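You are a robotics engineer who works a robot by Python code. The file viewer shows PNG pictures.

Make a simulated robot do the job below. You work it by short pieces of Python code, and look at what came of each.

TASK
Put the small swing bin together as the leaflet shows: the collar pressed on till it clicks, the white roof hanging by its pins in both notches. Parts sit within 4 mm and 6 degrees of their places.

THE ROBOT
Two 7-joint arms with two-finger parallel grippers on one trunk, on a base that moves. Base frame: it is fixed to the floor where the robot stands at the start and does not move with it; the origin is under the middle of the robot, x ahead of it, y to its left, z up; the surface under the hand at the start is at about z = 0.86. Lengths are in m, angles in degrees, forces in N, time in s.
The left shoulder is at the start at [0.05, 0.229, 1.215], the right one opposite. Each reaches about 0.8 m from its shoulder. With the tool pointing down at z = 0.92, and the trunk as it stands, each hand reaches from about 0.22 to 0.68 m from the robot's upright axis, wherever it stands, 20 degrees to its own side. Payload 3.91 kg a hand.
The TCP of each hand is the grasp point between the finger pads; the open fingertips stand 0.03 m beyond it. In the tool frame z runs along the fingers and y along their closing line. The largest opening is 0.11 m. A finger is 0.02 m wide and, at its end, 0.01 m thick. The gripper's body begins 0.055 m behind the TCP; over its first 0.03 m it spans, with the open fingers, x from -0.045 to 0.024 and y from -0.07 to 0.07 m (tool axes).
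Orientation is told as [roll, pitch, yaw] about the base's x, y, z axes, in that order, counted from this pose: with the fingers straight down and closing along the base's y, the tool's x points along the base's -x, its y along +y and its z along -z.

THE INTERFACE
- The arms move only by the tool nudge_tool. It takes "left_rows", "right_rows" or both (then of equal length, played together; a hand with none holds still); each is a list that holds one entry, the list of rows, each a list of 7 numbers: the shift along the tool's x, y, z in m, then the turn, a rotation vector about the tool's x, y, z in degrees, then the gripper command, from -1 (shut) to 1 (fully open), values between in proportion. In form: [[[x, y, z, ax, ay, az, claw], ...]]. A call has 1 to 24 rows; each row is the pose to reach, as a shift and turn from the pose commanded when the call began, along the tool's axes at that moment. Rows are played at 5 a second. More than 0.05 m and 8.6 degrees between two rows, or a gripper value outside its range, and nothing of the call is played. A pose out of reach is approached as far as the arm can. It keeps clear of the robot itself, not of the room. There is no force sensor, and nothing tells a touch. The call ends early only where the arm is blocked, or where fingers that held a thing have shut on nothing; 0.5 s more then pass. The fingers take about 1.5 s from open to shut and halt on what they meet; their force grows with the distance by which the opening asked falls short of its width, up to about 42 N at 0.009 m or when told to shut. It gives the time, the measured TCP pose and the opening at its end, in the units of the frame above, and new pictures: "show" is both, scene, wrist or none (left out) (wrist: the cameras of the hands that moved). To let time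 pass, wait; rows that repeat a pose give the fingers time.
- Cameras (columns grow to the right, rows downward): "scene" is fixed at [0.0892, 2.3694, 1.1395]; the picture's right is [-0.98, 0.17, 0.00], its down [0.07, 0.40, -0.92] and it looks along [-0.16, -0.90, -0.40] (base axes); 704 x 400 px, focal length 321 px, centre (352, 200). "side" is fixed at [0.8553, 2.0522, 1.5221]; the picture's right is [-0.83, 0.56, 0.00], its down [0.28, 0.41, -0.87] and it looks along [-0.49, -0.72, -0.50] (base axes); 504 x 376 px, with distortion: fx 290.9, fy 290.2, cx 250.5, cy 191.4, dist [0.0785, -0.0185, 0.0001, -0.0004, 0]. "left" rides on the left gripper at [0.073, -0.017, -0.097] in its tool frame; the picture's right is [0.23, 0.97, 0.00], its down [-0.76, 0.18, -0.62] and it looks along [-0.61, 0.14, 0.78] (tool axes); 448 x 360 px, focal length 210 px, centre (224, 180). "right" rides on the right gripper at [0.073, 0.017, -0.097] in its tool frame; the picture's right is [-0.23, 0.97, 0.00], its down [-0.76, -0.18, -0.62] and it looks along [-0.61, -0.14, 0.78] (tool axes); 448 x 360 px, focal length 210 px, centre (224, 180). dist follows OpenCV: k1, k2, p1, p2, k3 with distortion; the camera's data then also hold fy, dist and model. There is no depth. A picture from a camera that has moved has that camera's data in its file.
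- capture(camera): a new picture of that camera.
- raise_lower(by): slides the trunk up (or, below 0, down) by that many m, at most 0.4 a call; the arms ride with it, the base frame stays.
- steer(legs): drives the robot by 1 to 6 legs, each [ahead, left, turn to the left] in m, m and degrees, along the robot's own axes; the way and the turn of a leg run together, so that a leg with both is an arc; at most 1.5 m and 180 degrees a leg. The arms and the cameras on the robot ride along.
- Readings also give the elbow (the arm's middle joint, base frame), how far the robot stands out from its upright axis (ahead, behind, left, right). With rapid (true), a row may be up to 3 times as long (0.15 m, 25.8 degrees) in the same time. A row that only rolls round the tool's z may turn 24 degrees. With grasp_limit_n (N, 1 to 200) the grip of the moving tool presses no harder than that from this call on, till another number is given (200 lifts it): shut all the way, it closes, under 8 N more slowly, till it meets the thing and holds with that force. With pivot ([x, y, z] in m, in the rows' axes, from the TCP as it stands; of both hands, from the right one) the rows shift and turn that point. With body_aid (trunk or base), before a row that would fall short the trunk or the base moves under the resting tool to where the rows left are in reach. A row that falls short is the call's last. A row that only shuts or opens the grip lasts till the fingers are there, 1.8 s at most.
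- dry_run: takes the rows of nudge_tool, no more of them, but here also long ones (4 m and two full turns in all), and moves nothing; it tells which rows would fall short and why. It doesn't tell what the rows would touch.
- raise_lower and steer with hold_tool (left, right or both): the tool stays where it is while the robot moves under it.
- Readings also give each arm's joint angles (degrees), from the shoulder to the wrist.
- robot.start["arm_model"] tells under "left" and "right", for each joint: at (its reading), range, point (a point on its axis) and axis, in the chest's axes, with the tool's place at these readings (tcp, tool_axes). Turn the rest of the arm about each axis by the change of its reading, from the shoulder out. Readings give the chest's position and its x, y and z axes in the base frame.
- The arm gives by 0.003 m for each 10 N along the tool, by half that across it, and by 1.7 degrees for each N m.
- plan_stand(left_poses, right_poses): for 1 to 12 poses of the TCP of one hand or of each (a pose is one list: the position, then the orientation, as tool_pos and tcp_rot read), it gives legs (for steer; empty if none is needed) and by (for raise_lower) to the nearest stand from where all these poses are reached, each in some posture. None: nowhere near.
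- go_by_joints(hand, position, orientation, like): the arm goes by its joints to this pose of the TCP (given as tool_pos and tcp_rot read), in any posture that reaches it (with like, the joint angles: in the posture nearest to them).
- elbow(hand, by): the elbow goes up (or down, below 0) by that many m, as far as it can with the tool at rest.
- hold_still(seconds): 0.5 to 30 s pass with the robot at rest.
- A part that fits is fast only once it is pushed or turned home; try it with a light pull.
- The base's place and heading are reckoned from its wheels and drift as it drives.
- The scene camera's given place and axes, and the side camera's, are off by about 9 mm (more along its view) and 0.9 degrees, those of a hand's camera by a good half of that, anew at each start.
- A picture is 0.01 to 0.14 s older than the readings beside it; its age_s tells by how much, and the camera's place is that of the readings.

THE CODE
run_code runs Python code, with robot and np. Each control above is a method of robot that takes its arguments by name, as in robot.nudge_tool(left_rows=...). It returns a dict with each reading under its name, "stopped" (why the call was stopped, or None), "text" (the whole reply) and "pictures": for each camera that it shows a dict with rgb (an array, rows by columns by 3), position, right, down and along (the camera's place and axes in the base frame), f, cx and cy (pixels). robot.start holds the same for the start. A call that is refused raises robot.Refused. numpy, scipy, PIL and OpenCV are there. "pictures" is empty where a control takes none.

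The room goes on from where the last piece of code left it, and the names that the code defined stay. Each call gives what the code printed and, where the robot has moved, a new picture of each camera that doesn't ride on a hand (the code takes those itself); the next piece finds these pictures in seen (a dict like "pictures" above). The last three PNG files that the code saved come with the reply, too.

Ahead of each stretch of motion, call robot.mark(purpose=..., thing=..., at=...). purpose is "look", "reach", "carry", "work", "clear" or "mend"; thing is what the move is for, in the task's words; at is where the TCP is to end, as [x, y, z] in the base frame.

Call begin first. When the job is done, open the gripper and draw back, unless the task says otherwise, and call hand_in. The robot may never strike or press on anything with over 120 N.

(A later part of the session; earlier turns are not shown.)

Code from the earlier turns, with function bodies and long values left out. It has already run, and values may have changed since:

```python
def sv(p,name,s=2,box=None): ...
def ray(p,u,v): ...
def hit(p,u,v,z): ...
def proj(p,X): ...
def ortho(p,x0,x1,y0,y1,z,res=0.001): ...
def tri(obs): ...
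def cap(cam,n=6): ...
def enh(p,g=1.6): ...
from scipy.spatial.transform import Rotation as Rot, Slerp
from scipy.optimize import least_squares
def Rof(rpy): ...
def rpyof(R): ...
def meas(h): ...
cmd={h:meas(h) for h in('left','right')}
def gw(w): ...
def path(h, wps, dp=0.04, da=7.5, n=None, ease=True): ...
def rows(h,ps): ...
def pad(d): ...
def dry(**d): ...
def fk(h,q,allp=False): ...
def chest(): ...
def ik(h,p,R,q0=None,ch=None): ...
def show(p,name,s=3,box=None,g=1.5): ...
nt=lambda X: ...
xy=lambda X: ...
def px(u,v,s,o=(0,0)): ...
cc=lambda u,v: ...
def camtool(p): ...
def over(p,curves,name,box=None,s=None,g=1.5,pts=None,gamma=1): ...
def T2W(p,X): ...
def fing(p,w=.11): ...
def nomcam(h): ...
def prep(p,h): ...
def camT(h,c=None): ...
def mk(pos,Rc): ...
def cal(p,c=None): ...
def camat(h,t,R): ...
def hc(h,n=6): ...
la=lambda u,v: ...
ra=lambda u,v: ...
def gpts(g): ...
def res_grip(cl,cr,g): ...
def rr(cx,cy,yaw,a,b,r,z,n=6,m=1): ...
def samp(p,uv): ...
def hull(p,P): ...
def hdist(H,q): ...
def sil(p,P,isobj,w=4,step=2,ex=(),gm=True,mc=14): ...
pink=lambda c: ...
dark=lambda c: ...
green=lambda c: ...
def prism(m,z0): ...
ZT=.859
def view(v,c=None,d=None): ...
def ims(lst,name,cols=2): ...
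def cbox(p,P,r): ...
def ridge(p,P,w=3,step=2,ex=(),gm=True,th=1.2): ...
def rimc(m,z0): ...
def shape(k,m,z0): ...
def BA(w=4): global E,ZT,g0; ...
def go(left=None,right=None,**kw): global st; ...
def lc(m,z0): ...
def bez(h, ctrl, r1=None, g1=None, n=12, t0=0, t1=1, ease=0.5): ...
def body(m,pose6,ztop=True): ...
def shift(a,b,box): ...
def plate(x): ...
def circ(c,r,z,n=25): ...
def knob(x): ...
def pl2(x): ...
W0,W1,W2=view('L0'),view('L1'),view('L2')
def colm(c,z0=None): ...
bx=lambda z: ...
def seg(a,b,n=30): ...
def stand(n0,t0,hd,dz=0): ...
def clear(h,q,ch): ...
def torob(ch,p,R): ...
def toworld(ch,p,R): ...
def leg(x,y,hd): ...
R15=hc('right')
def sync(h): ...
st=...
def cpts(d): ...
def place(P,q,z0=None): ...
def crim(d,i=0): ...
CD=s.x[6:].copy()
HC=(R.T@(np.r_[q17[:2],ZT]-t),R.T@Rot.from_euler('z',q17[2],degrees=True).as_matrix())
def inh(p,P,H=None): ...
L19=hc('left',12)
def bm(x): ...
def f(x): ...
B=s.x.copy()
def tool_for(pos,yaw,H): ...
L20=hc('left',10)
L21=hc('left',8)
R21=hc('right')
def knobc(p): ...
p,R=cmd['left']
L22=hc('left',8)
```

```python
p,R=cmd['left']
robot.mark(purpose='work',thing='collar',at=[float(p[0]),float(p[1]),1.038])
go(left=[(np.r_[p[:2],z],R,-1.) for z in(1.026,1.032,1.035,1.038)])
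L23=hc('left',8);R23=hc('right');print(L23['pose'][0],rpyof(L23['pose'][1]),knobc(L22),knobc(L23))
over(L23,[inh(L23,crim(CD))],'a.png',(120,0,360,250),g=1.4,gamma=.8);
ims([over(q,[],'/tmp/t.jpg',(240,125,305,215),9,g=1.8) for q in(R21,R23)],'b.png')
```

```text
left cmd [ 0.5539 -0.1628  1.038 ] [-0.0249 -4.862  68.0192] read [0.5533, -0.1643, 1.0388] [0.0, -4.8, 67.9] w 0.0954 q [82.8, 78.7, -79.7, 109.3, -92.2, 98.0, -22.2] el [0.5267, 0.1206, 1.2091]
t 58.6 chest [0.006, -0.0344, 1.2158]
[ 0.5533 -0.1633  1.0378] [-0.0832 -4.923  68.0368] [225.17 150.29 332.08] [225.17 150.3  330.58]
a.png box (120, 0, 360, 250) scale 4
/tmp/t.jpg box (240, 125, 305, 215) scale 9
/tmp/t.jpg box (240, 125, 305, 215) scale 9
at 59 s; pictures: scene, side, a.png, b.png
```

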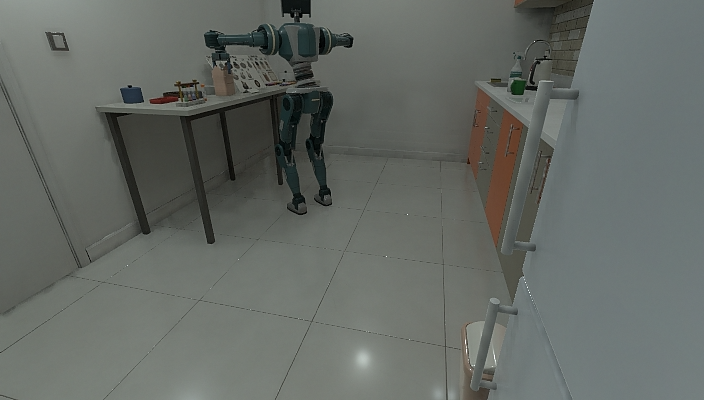

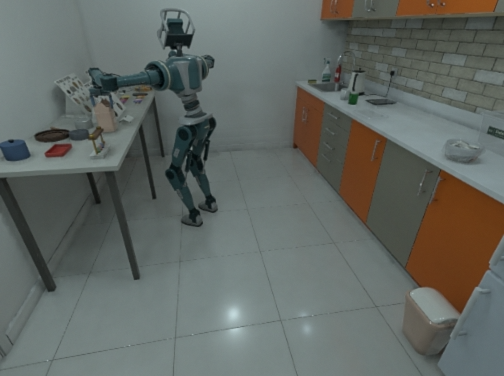

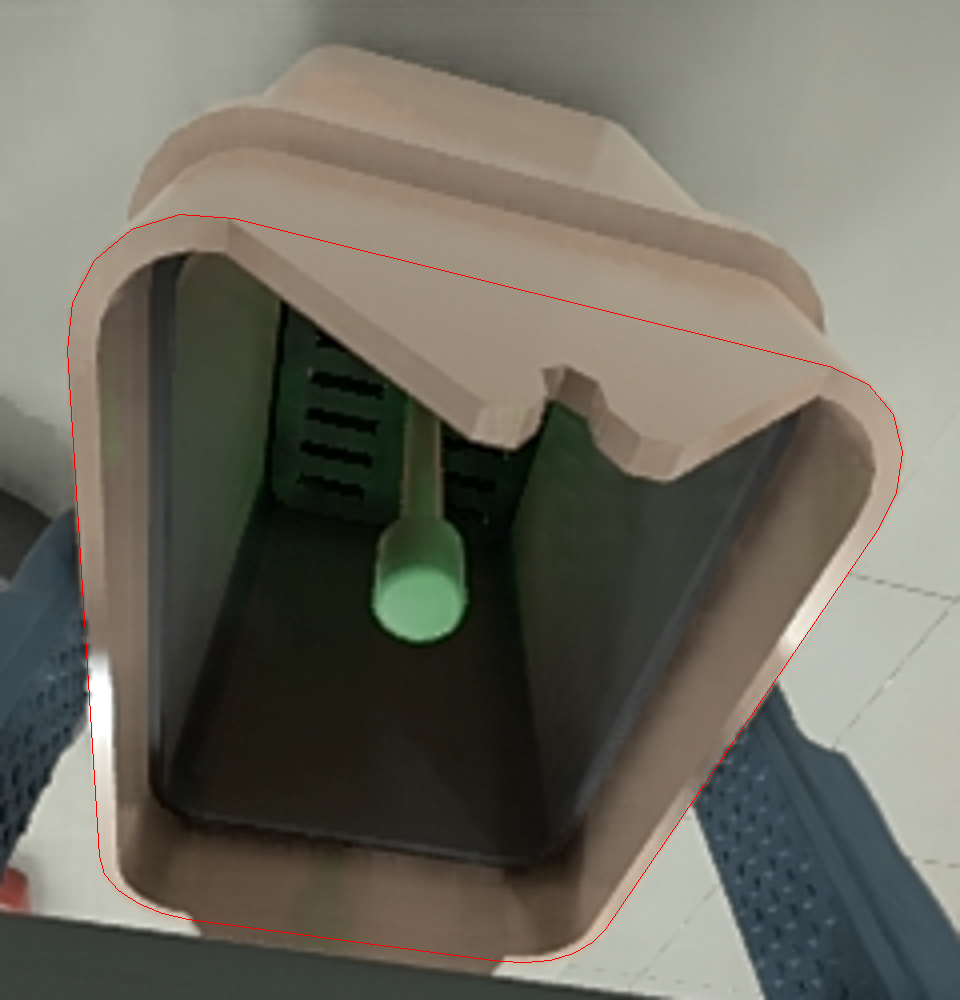

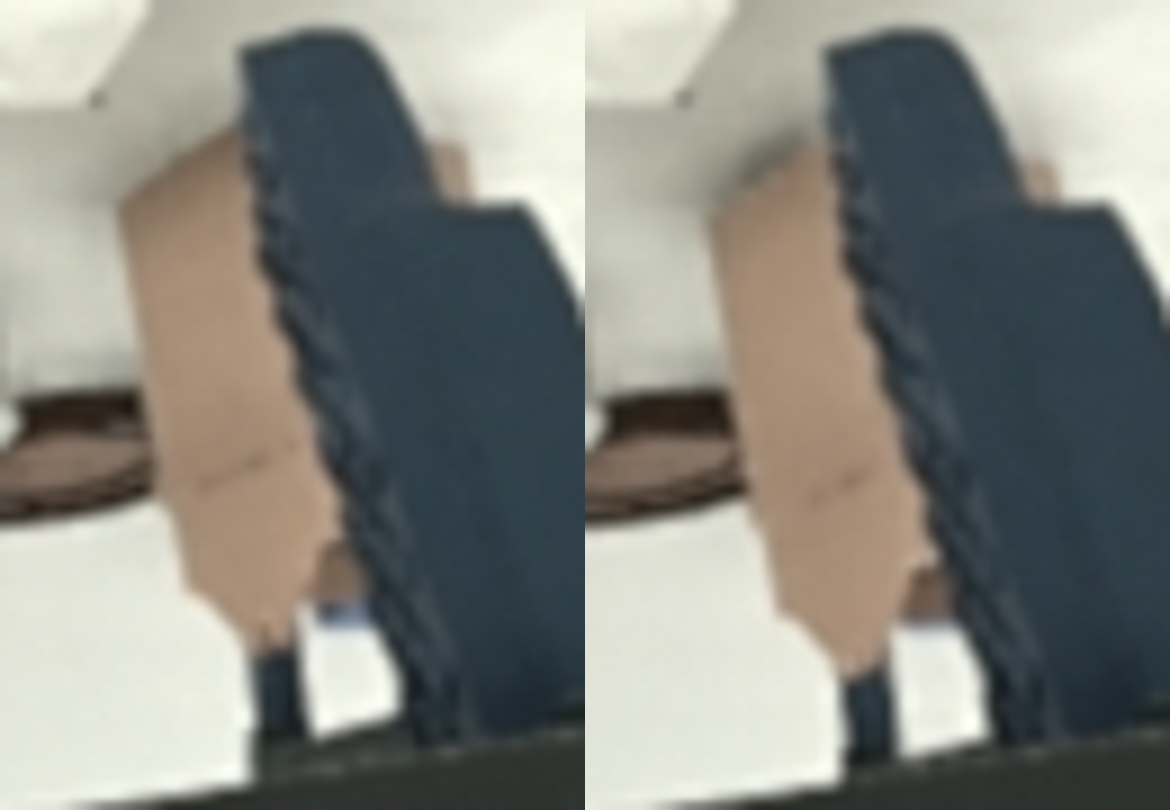

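```python
WR=view('R0')
pa=np.array([.4294,-.2805,.8881]);pb,e=tri([(WR,*px(502,316,2.5)),(W1,*px(174,91,3))]);print(pb,e,np.linalg.norm(pa-pb),np.degrees(np.arctan2(*(pa-pb)[1::-1])),(pa+pb)/2)
print(tri([(WR,*px(559,336,2.5)),(W1,*px(247,94,3))]),tri([(WR,*px(590,344,2.5)),(W1,*px(295,88,3))]))
def roofm(d):
    a,b,ch,hr,he,fl,hf,pl_,hp=d
    h=lambda y:hr+(he-hr)*abs(y)/(b/2)
    o=[(a/2,0),(a/2,b/2-ch),(a/2-ch,b/2),(-a/2+ch,b/2),(-a/2,b/2-ch),(-a/2,0),(-a/2,-b/2+ch),(-a/2+ch,-b/2),(a/2-ch,-b/2),(a/2,-b/2+ch),(a/2,0)]
    return [np.array([[x,y,h(y)] for x,y in o]),np.array([[-fl/2,0,hr],[-fl/2,0,hf],[fl/2,0,hf],[fl/2,0,hr]]),np.array([[-pl_/2,0,hp],[-a/2,0,hp]]),np.array([[pl_/2,0,hp],[a/2,0,hp]])]
RDm=np.array([.113,.085,.01,.027,.003,.026,.038,.132,.0245]);RQ=np.r_[((pa+pb)/2)[:2],np.degrees(np.arctan2(*(pa-pb)[1::-1]))]
vs=(WR,W1,W2,R15)
ims([over(p,[place(c,RQ) for c in roofm(RDm)],'/tmp/t.jpg',cbox(p,place(roofm(RDm)[0],RQ),48),7,g=1.15) for p in vs],'a.png')
```

```text
[ 0.364  -0.3936  0.8902] [0.0006776184356956405, 0.0006776184356955253] 0.13068046816311016 59.98141382856959 [ 0.3967 -0.3371  0.8891]
(array([ 0.39  , -0.3508,  0.8972]), [4.2870017814438605e-05, 4.287001781429682e-05]) (array([ 0.4051, -0.327 ,  0.894 ]), [9.687965465863185e-05, 9.687965465882233e-05])
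/tmp/t.jpg box (184, 83, 280, 179) scale 7
/tmp/t.jpg box (49, -29, 145, 67) scale 7
/tmp/t.jpg box (61, 9, 157, 105) scale 7
/tmp/t.jpg box (245, 29, 341, 125) scale 7
at 59 s; pictures: a.png
```

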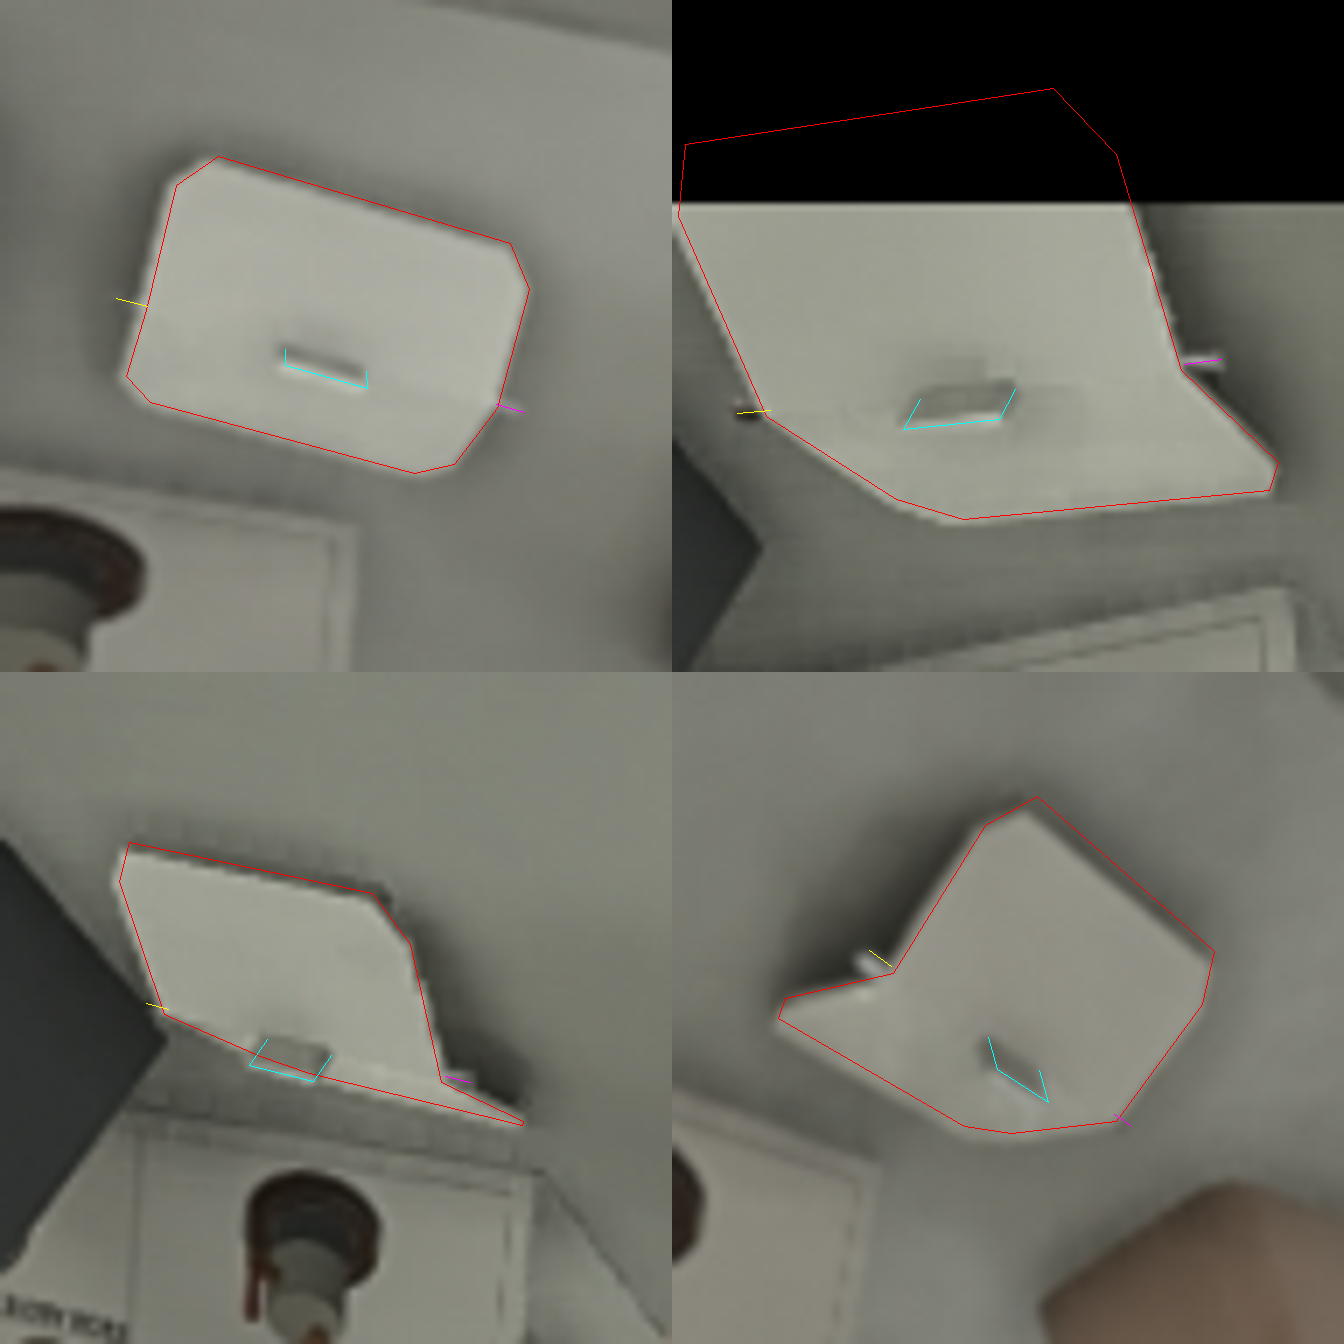

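```python
p,R=cmd['left'];p=np.r_[p[:2],1.0298]
robot.mark(purpose='clear',thing='collar',at=[float(p[0]),float(p[1]),1.097])
go(left=[(p+[0,0,.004],R,-1.),(p,R,-1.),(p,R,1.),(p+[0,0,.015],R,1.),(p+[0,0,.042],R,1.),(p+[0,0,.067],R,1.)])
L24=hc('left',10);sync('left')
RQ=np.array([.400,-.336,60.5]);ph=np.r_[RQ[:2],.955]
pl=bez('left',[xy([.55,0,1.11]),ph+[0,0,.14],ph+[0,0,.06],ph],[0,0,RQ[2]],gw(.04),n=12,t0=.1,t1=.8)
q=None;BP=np.r_[nt(np.concatenate([place(crim(CD),B[:3],.983),place(cpts(CD),B[:3],.983)]).T).T]
for a,b,g in pl+[(ph-[0,0,.035],pl[-1][1],0)]:
    o=ik('left',a,b,q);q=o[0];cp,cR=chest();_,_,pts=fk('left',q,True);P=[nt(cp+cR@x) for x in(pts[1],pts[3],pts[5])]
    print(nt(a),o,clear('left',q,chest())[0],'bin',np.linalg.norm(np.r_[seg(P[0],P[1]),seg(P[1],P[2])][:,None]-BP[None],axis=2).min().round(3))
dry(left=pl)
over(L24,[place(crim(CD),B[:3],.983)]+[[x] for x in place(cpts(CD),B[:3],.983)],'a.png',(120,0,330,210));
```

```text
left cmd [ 0.5539 -0.1628  1.0968] [-0.0249 -4.862  68.0192] read [0.5539, -0.1639, 1.0952] [0.0, -4.8, 67.9] w 0.1103 q [87.6, 77.4, -74.5, 107.8, -88.3, 107.2, -22.3] el [0.5294, 0.1129, 1.2178]
t 60.6 chest [0.0056, -0.0342, 1.2159]
left is at [ 0.5543 -0.1638  1.0948] [-0.0241 -4.7872 67.92  ]
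[0.5683 0.0604 1.0973] (array([ 88.,  75., -74., 108., -88., 108., -20.]), 0.0, 0.0) [0.515, 0.282, 0.219] bin 0.223
[0.5618 0.0396 1.0991] (array([ 88.,  72., -74., 108., -87., 108., -17.]), 0.0, 0.0) [0.502, 0.273, 0.206] bin 0.22
[0.5538 0.0146 1.0993] (array([ 88.,  68., -74., 108., -87., 107., -14.]), 0.0, 0.0) [0.481, 0.266, 0.188] bin 0.215
[ 0.5448 -0.0135  1.097 ] (array([ 88.,  64., -74., 108., -87., 107., -11.]), 0.0, 0.0) [0.461, 0.262, 0.178] bin 0.211
[ 0.5352 -0.0433  1.0914] (array([ 87.,  60., -75., 108., -88., 106.,  -8.]), 0.0, 0.0) [0.439, 0.253, 0.167] bin 0.201
[ 0.5255 -0.073   1.0814] (array([ 86.,  55., -75., 107., -89., 104.,  -5.]), 0.0, 0.0) [0.412, 0.251, 0.158] bin 0.191
[ 0.5165 -0.1005  1.0658] (array([ 85.,  51., -76., 106., -91., 102.,  -3.]), 0.0, 0.0) [0.391, 0.249, 0.152] bin 0.181
[ 0.5093 -0.1225  1.0442] (array([ 83.,  47., -77., 104., -93.,  99.,  -2.]), 0.0, 0.0) [0.37, 0.242, 0.147] bin 0.168
[ 0.5047 -0.1363  1.0186] (array([ 80.,  45., -79., 103., -96.,  96.,  -2.]), 0.0, 0.0) [0.358, 0.23, 0.136] bin 0.151
[ 0.5027 -0.1424  0.9931] (array([ 78.,  44., -80., 103., -98.,  93.,  -2.]), 0.0, 0.0) [0.352, 0.225, 0.133] bin 0.14
[ 0.5021 -0.1441  0.9714] (array([  76.,   44.,  -81.,  102., -100.,   91.,   -3.]), 0.0, 0.0) [0.351, 0.213, 0.119] bin 0.127
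[ 0.5021 -0.1443  0.955 ] (array([  74.,   44.,  -82.,  101., -102.,   89.,   -3.]), 0.0, 0.0) [0.351, 0.201, 0.106] bin 0.115
[ 0.5021 -0.1443  0.92  ] (array([  71.,   43.,  -84.,   99., -105.,   85.,   -4.]), 0.0, 0.0) [0.345, 0.185, 0.091] bin 0.098
12 rows: every row is in reach
a.png box (120, 0, 330, 210) scale 5
at 61 s; pictures: scene, side, a.png
```

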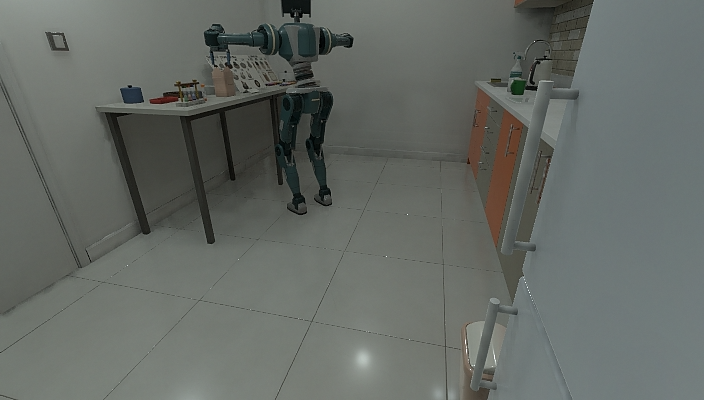

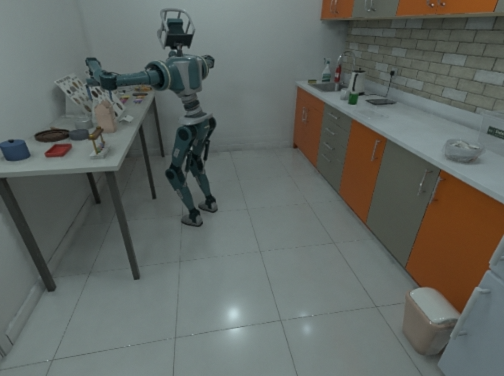

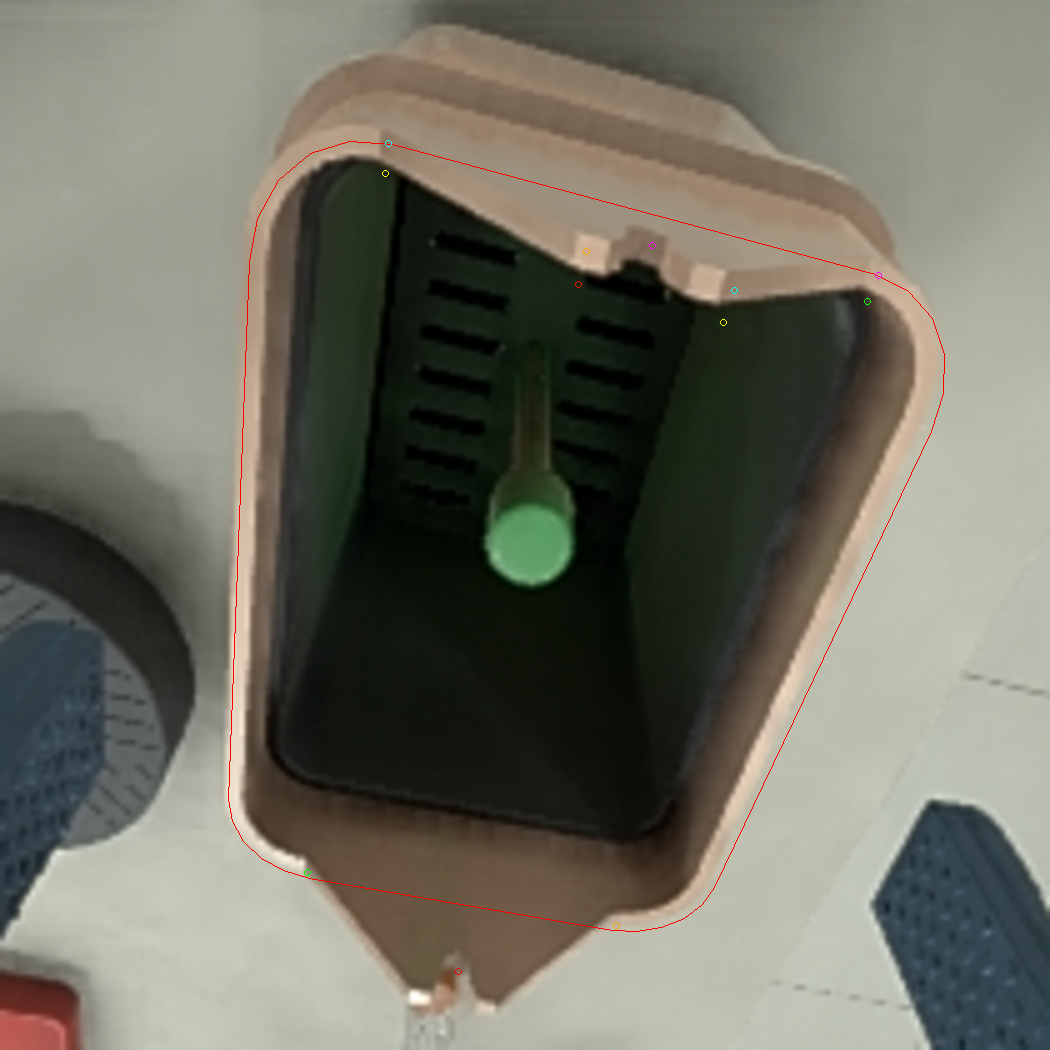

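```python
p24=np.array([(386,131),(383,159),(866,261),(857,287),(578,232),(572,265),(726,270),(717,303),(645,228),(306,859),(607,917),(455,957)])/5+[120,0]
s=least_squares(lambda x:(proj(L24,place(cpts(CD),x[:3],x[3]))-p24).ravel(),[*B[:3],.983],x_scale='jac');B2=s.x.copy();print(B2,s.fun.std())
robot.mark(purpose='reach',thing='white roof',at=[.400,-.336,.92])
go(left=pl)
L25=hc('left',10);print(L25['pose'][0],rpyof(L25['pose'][1]),nt(st['left_elbow']))
over(L25,[place(c,RQ) for c in roofm(RDm)],'a.png',(110,0,340,210),g=1.15);over(L25,[],'b.png',(110,0,340,210),g=1.3,gamma=1.6);
```

```text
[ 0.5559 -0.161  67.9012  0.9801] 0.3959995732657647
left cmd [ 0.4   -0.336  0.955] [ 0.   0.  60.5] read [0.4006, -0.3357, 0.9556] [0.1, -0.1, 60.7] w 0.0399 q [76.4, 44.0, -85.1, 101.4, -100.4, 87.5, -2.6] el [0.5164, -0.0595, 1.1591]
t 63.5 chest [0.0056, -0.0343, 1.216]
[ 0.4009 -0.3344  0.9548] [-0.0015 -0.0705 60.6111] [0.496  0.1557 1.1591]
a.png box (110, 0, 340, 210) scale 5
b.png box (110, 0, 340, 210) scale 5
at 63 s; pictures: scene, side, a.png, b.png
```

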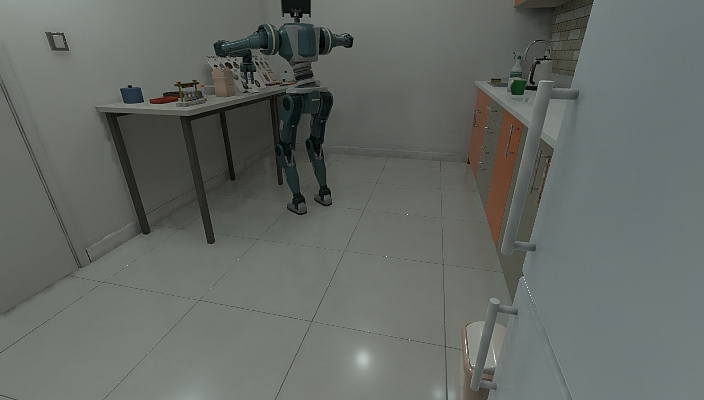

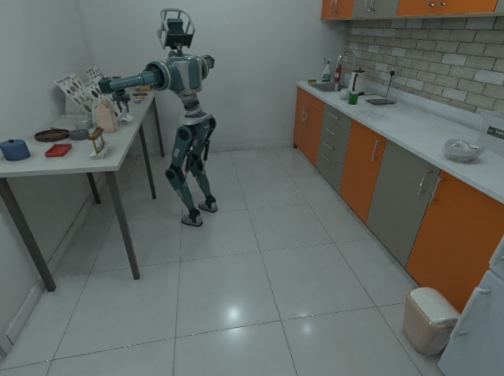

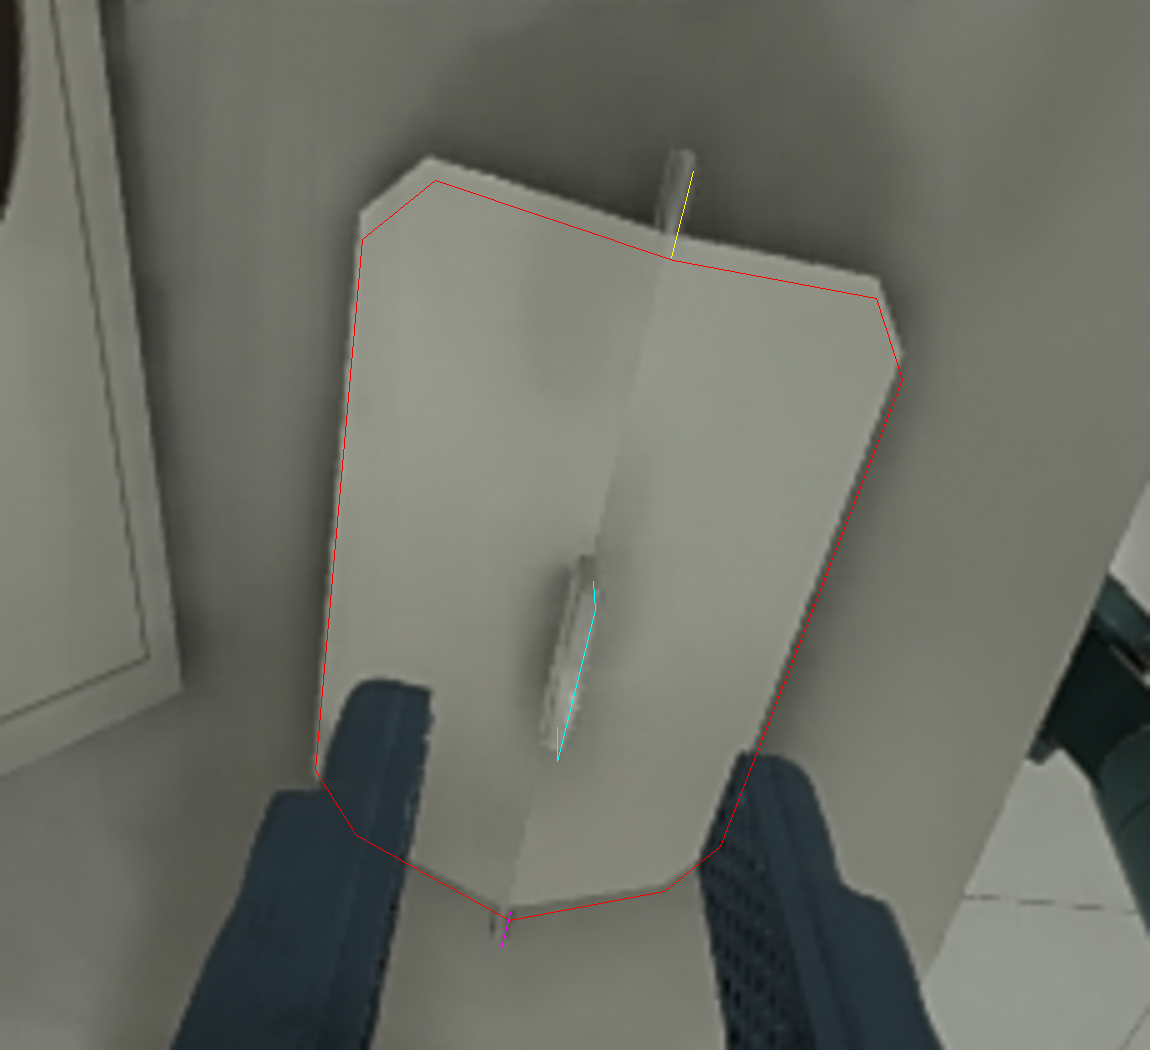

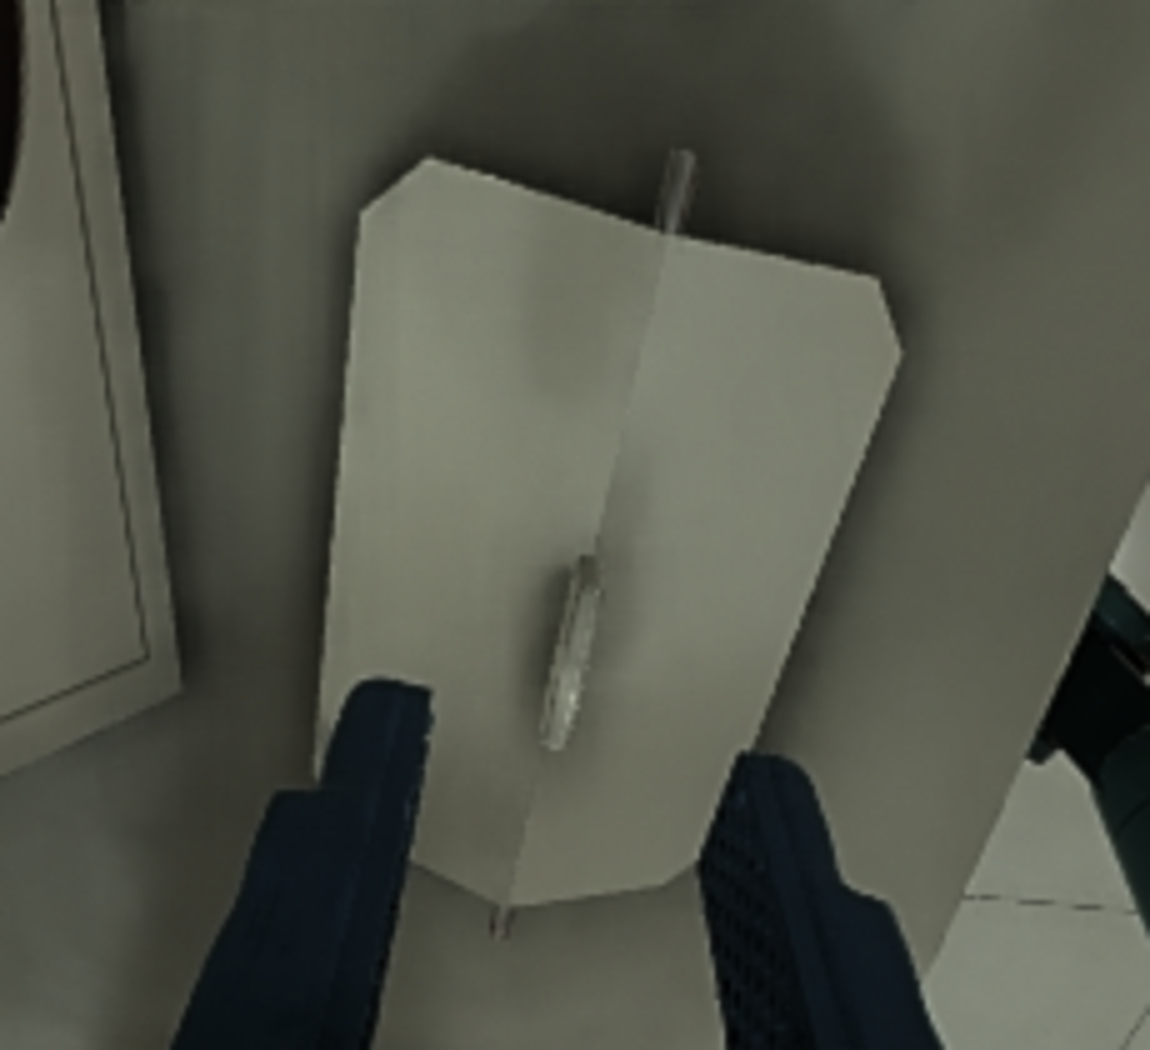

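```python
def rpts(d):
    o=roofm(d);return np.r_[o[0][:10],o[1],o[2][:1],o[3][:1]]
ob25={0:(509,906),1:(665,884),3:(903,352),4:(878,278),5:(670,235),6:(428,157),7:(360,212),8:(314,770),11:(588,590),12:(552,749),14:(683,151),15:(498,936)}
obR={3:(213,160),4:(170,186),6:(120,378),7:(147,405),8:(415,477),9:(455,466),1:(528,293),2:(508,248),11:(281,367),12:(364,389),15:(525,411)}
ob1={5:(90,416),0:(509,373),9:(607,464),8:(599,494),7:(286,524),11:(228,428),12:(331,418),14:(63,412),15:(549,360)}
def rs(p,ob,s,o,P): return (proj(p,P[list(ob)])-(np.array(list(ob.values()))/s+o)).ravel()
def f(x):
    P=rpts(x[7:]);return np.r_[rs(L25,ob25,5,[110,0],place(P,x[:3],ZT+x[6]))*1.5,rs(WR,obR,7,[184,83],place(P,x[3:6])),rs(W1,ob1,7,[49,-29],place(P,x[3:6])),x[6]/.002]
s=least_squares(f,np.r_[RQ,RQ,0,RDm],x_scale='jac');print(s.x,s.fun.round(1))
RQ=s.x[:3].copy();RDm=s.x[7:].copy();ZR=ZT+s.x[6]
print('ridge z',ZR+RDm[3],'fin top',ZR+RDm[6],'pin',ZR+RDm[8])
```

```text
[ 0.4    -0.3382 60.6936  0.3967 -0.338  59.982  -0.0007  0.114   0.0839
  0.0091  0.0257  0.0042  0.027   0.0374  0.1317  0.0238] [-0.6  0.5 -0.4 -0.1 -0.3  0.3 -0.2 -0.2 -0.7 -0.2 -0.4 -0.  -0.3  0.3
 -0.1  0.1  1.  -0.   0.2 -0.2  1.  -0.1  0.4 -0.2 -0.3 -0.2  0.4 -0.2
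  0.3 -0.  -0.4 -0.4  0.3 -0.3 -0.4  0.1  0.1 -0.4  0.5  0.2  0.  -0.3
  0.3 -0.1 -0.6  0.1  0.5 -0.   0.3 -0.5 -0.1  0.4 -0.1 -0.1 -0.5 -0.2
  0.2  0.3 -0.3  0.3  0.5  0.3 -0.2  0.1 -0.4]
ridge z 0.8887421476138234 fin top 0.9004354539919938 pin 0.8868492256339738
at 63 s; pictures: none, as the robot has not moved
```

```python
cmd['left']=(L25['pose'][0].copy(),L25['pose'][1].copy())
pg=np.r_[RQ[:2],.920]
pl=bez('left',[pg+[0,0,.02],pg],[0,0,RQ[2]],gw(.022),n=4,t1=.9);pl.append((pl[-1][0],pl[-1][1],-1.))
robot.mark(purpose='reach',thing='white roof',at=[float(a) for a in pg])
go(left=pl,grasp_limit_n=22)
L26=hc('left',8);print(L26['pose'][0],rpyof(L26['pose'][1]))
over(L26,[place(c,RQ,ZR) for c in roofm(RDm)],'a.png',(110,10,340,230),g=1.3);
```

```text
left cmd [ 0.4    -0.3382  0.92  ] [ 0.      0.     60.6936] read [0.3978, -0.3402, 0.9209] [0.1, -0.1, 60.7] w 0.0032 q [73.2, 42.1, -86.7, 98.5, -103.4, 84.0, -3.0] el [0.5132, -0.066, 1.147]
t 65.5 chest [0.0055, -0.0343, 1.216]
[ 0.3972 -0.3403  0.9198] [ 0.1306  0.0193 60.5804]
a.png box (110, 10, 340, 230) scale 5
at 66 s; pictures: scene, side, a.png
```

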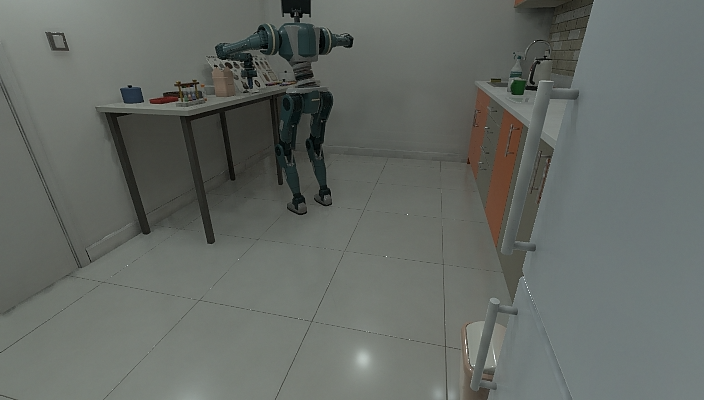

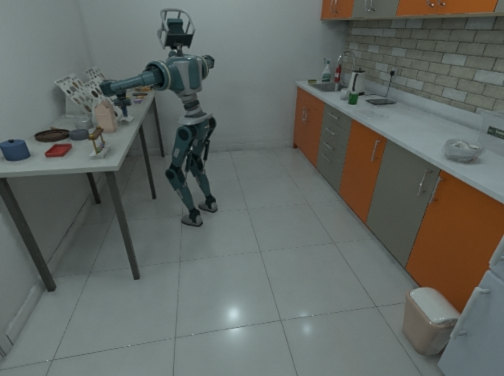

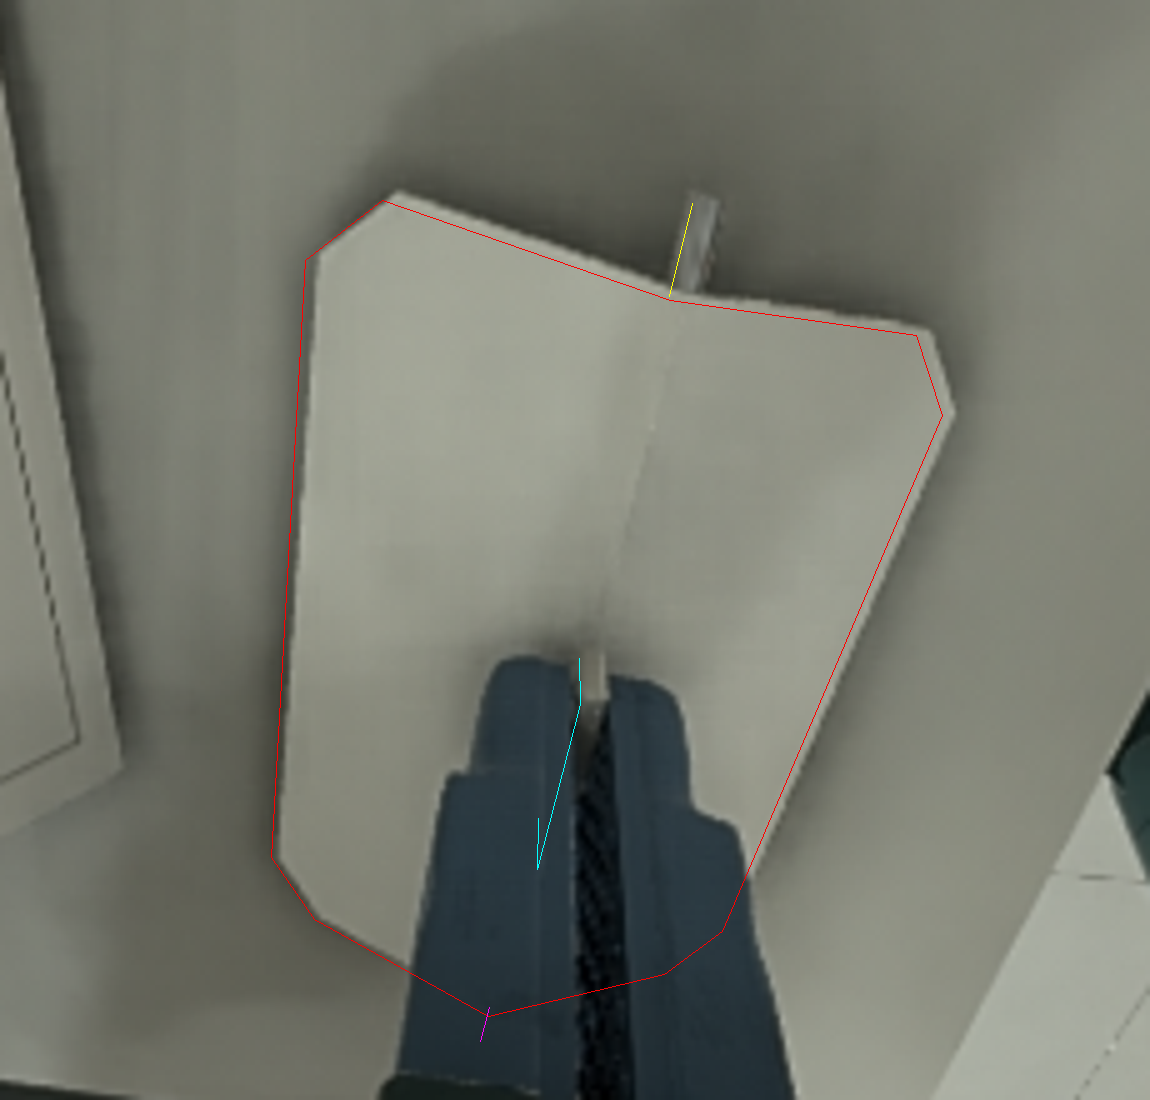

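```python
ob26={6:(398,190),7:(318,254),5:(682,291),4:(932,328),3:(956,412),8:(278,857),9:(322,917),14:(706,196),11:(593,702)}
s=least_squares(lambda x:rs(L26,ob26,5,[110,10],place(rpts(RDm),x[:3],x[3])),[*RQ,ZR],x_scale='jac');print(s.x,s.fun.round(1))
t,R=L26['pose'];HR=(R.T@(s.x[[0,1,3]]-t),R.T@Rot.from_euler('z',s.x[2],degrees=True).as_matrix());print(HR)
sync('left')
ph,Rh=tool_for([B2[0],B2[1],1.043],B2[2],HR);p0=cmd['left'][0]
pl=bez('left',[p0+[0,0,.16],p0+[0,0,.24],ph+xy([-.02,-.08,.055]),ph+[0,0,.05],ph],Rh,n=16,t0=.15,t1=.8)
print(np.array([nt(a[0]) for a in pl]))
r=dry(left=pl)
if 'every row' in r['text']:
    robot.mark(purpose='carry',thing='white roof',at=[float(ph[0]),float(ph[1]),1.076])
    go(left=pl)
    L27=hc('left',10);print(L27['pose'][0],rpyof(L27['pose'][1]))
    over(L27,[inh(L27,c,HR) for c in roofm(RDm)]+[place(crim(CD),B2[:3],B2[3])]+[[x] for x in place(cpts(CD),B2[:3],B2[3])],'a.png',(110,0,340,220),g=1.3);over(L27,[],'b.png',(170,10,320,110),g=1.3);
```

```text
[ 0.3983 -0.3385 60.6787  0.8633] [-0.7  0.5 -0.3 -0.   0.7  0.4 -0.2  0.2 -0.1 -0.4  0.  -0.4 -0.1  0.2
  0.5 -0.3 -0.  -0.4]
(array([-0.0021, -0.0002,  0.0565]), array([[-1.    ,  0.0017,  0.0003],
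       [ 0.0017,  1.    ,  0.0023],
       [-0.0003,  0.0023, -1.    ]]))
left is at [ 0.3975 -0.3402  0.9204] [ 0.1153 -0.0403 60.6402]
[[ 0.5015 -0.1491  0.9358]
 [ 0.5016 -0.149   0.9556]
 [ 0.5018 -0.1485  0.9791]
 [ 0.5023 -0.1469  1.0056]
 [ 0.5036 -0.1432  1.0344]
 [ 0.5063 -0.1354  1.0641]
 [ 0.5111 -0.1212  1.0924]
 [ 0.5185 -0.0994  1.1155]
 [ 0.5275 -0.0722  1.1309]
 [ 0.5371 -0.0428  1.1395]
 [ 0.5464 -0.0135  1.1427]
 [ 0.555   0.0141  1.1417]
 [ 0.5626  0.0391  1.1369]
 [ 0.5686  0.0599  1.1281]
 [ 0.5723  0.0734  1.1144]
 [ 0.5733  0.077   1.0995]]
16 rows: every row is in reach
left cmd [ 0.555  -0.1629  1.0995] [ 0.1306  0.0193 67.803 ] read [0.5564, -0.1612, 1.1028] [0.1, -0.1, 67.4] w 0.003 q [92.7, 79.8, -78.2, 107.6, -85.0, 103.9, -24.5] el [0.5266, 0.1267, 1.2211]
t 69.1 chest [0.0061, -0.0348, 1.2136]
[ 0.5557 -0.1624  1.103 ] [ 0.2182 -0.3051 67.5031]
a.png box (110, 0, 340, 220) scale 5
b.png box (170, 10, 320, 110) scale 9
at 69 s; pictures: scene, side, a.png, b.png
```

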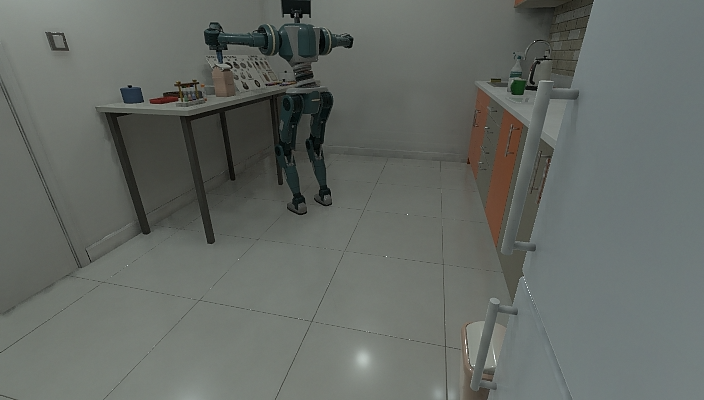

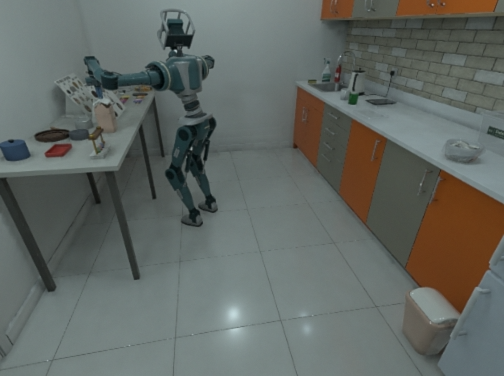

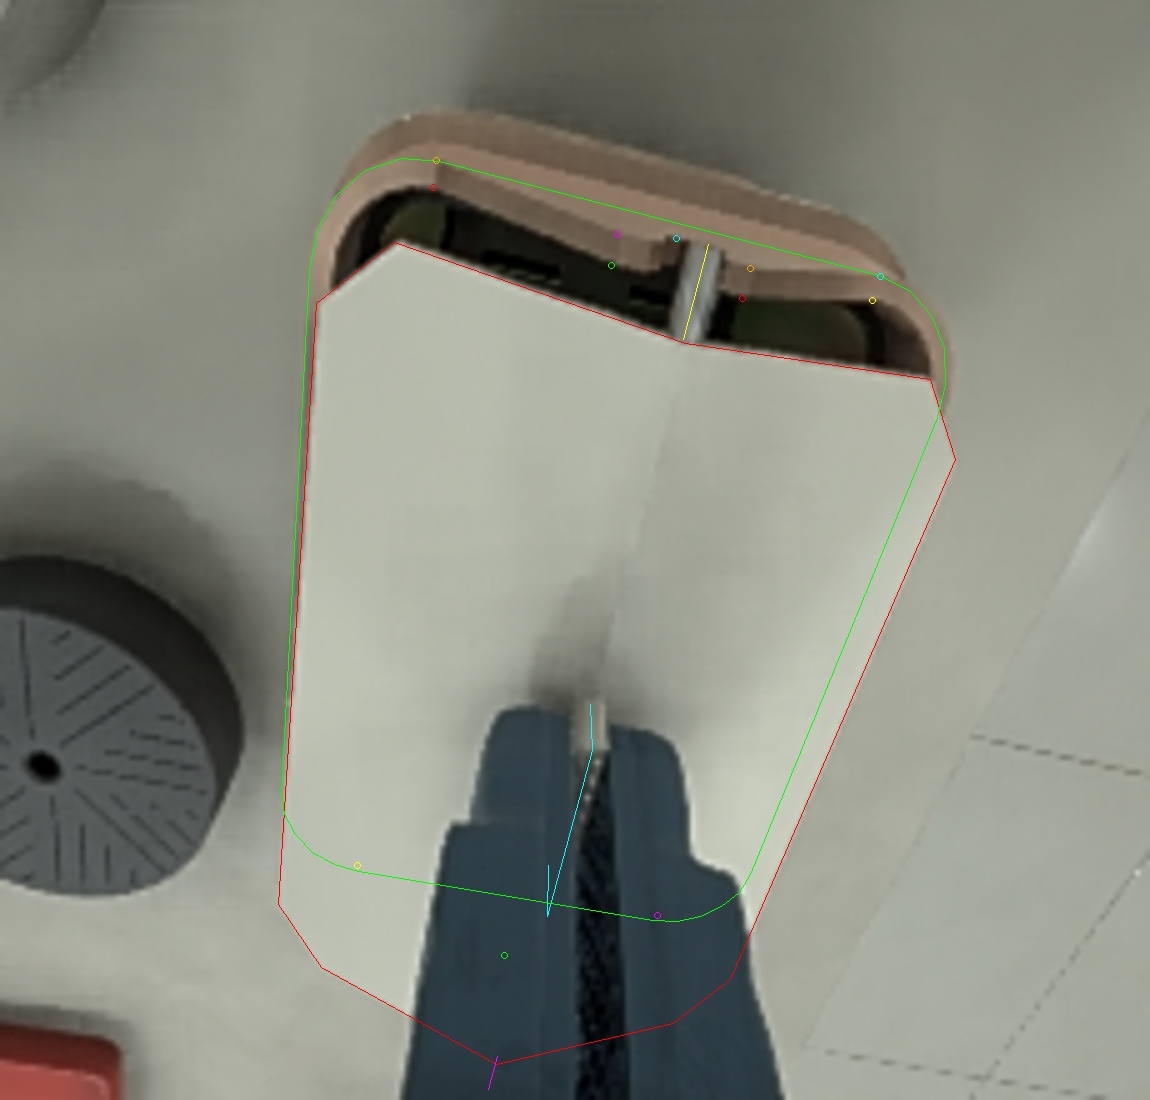

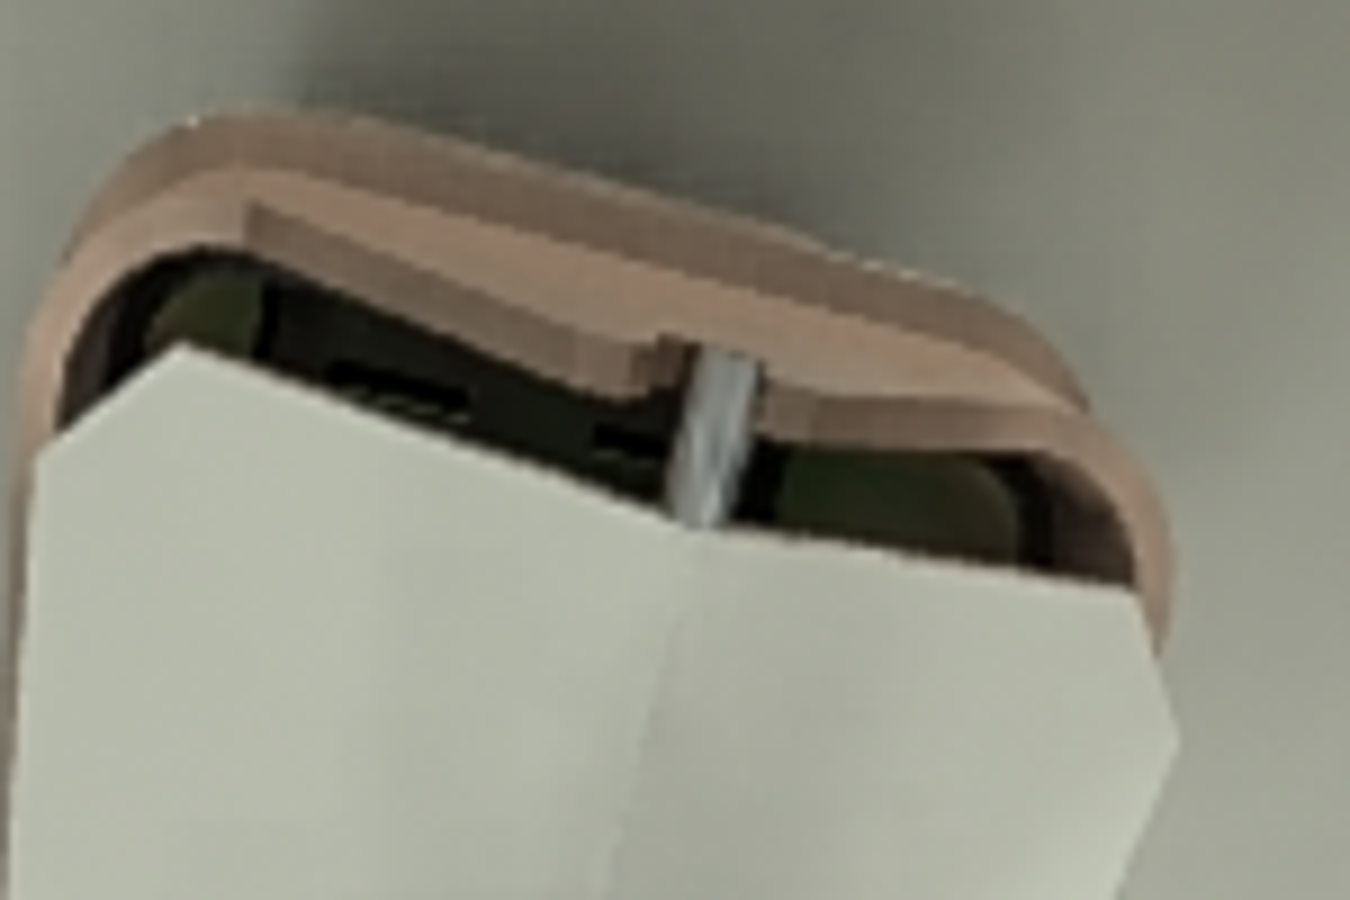

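```python
ob27={0:(248,201),1:(245,247),2:(1055,404),3:(1043,449),4:(580,335),5:(570,388),6:(822,395),7:(811,447)}
o27=np.r_[np.array([(22,370),(1175,570)])/9+[170,10],np.array([(305,370),(290,620),(281,790)])/5+[110,0]]
s=least_squares(lambda x:np.r_[rs(L27,ob27,9,[170,10],place(cpts(CD),x[:3],x[3])),hdist(hull(L27,place(crim(CD),x[:3],x[3])),o27)],B2,x_scale='jac');B3=s.x.copy();print(B3,s.fun.round(1))
def roff(p,Bq): return nt(inh(p,np.array([[0,0,RDm[8]]]),HR)[0]-[Bq[0],Bq[1],Bq[3]+CD[6]+.0018])*1e3,Rot.from_matrix(p['pose'][1]@HR[1]).as_euler('xyz',degrees=True)-[0,0,Bq[2]]
print(roff(L27,B3))
cmd['left']=(L27['pose'][0].copy(),L27['pose'][1].copy())
p,R=tool_for([B3[0],B3[1],1.0345],B3[2],HR)
go(left=bez('left',[p+[0,0,.005],p],R,n=3,t1=.7))
L28=hc('left',10);print(L28['pose'][0],rpyof(L28['pose'][1]),roff(L28,B3))
over(L28,[inh(L28,c,HR) for c in roofm(RDm)]+[place(crim(CD),B3[:3],B3[3])]+[[x] for x in place(cpts(CD),B3[:3],B3[3])],'a.png',(160,15,315,115),9,g=1.3);
```

```text
[ 0.5553 -0.1611 67.988   0.9821] [ 0.1 -0.4 -0.2  0.   0.4  0.3 -0.   0.2  0.  -0.3 -0.2  0.   0.1 -0.1
 -0.3  0.1  0.   0.1 -0.1  0.3  0.3]
(array([ 0.8496,  1.2036, 26.4084]), array([ 0.0871, -0.3246, -0.3867]))
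left cmd [ 0.5545 -0.163   1.091 ] [ 0.1306  0.0193 67.8897] read [0.5541, -0.1629, 1.091] [0.1, 0.2, 68.0] w 0.003 q [91.2, 80.5, -78.8, 108.4, -85.6, 101.5, -24.0] el [0.5245, 0.1309, 1.2177]
t 70.2 chest [0.006, -0.0348, 1.2136]
[ 0.5551 -0.1631  1.0905] [-0.0163  0.2899 67.9509] (array([ 0.7158, -0.0029, 13.9587]), array([-0.1464,  0.2709,  0.0612]))
a.png box (160, 15, 315, 115) scale 9
at 70 s; pictures: scene, side, a.png
```

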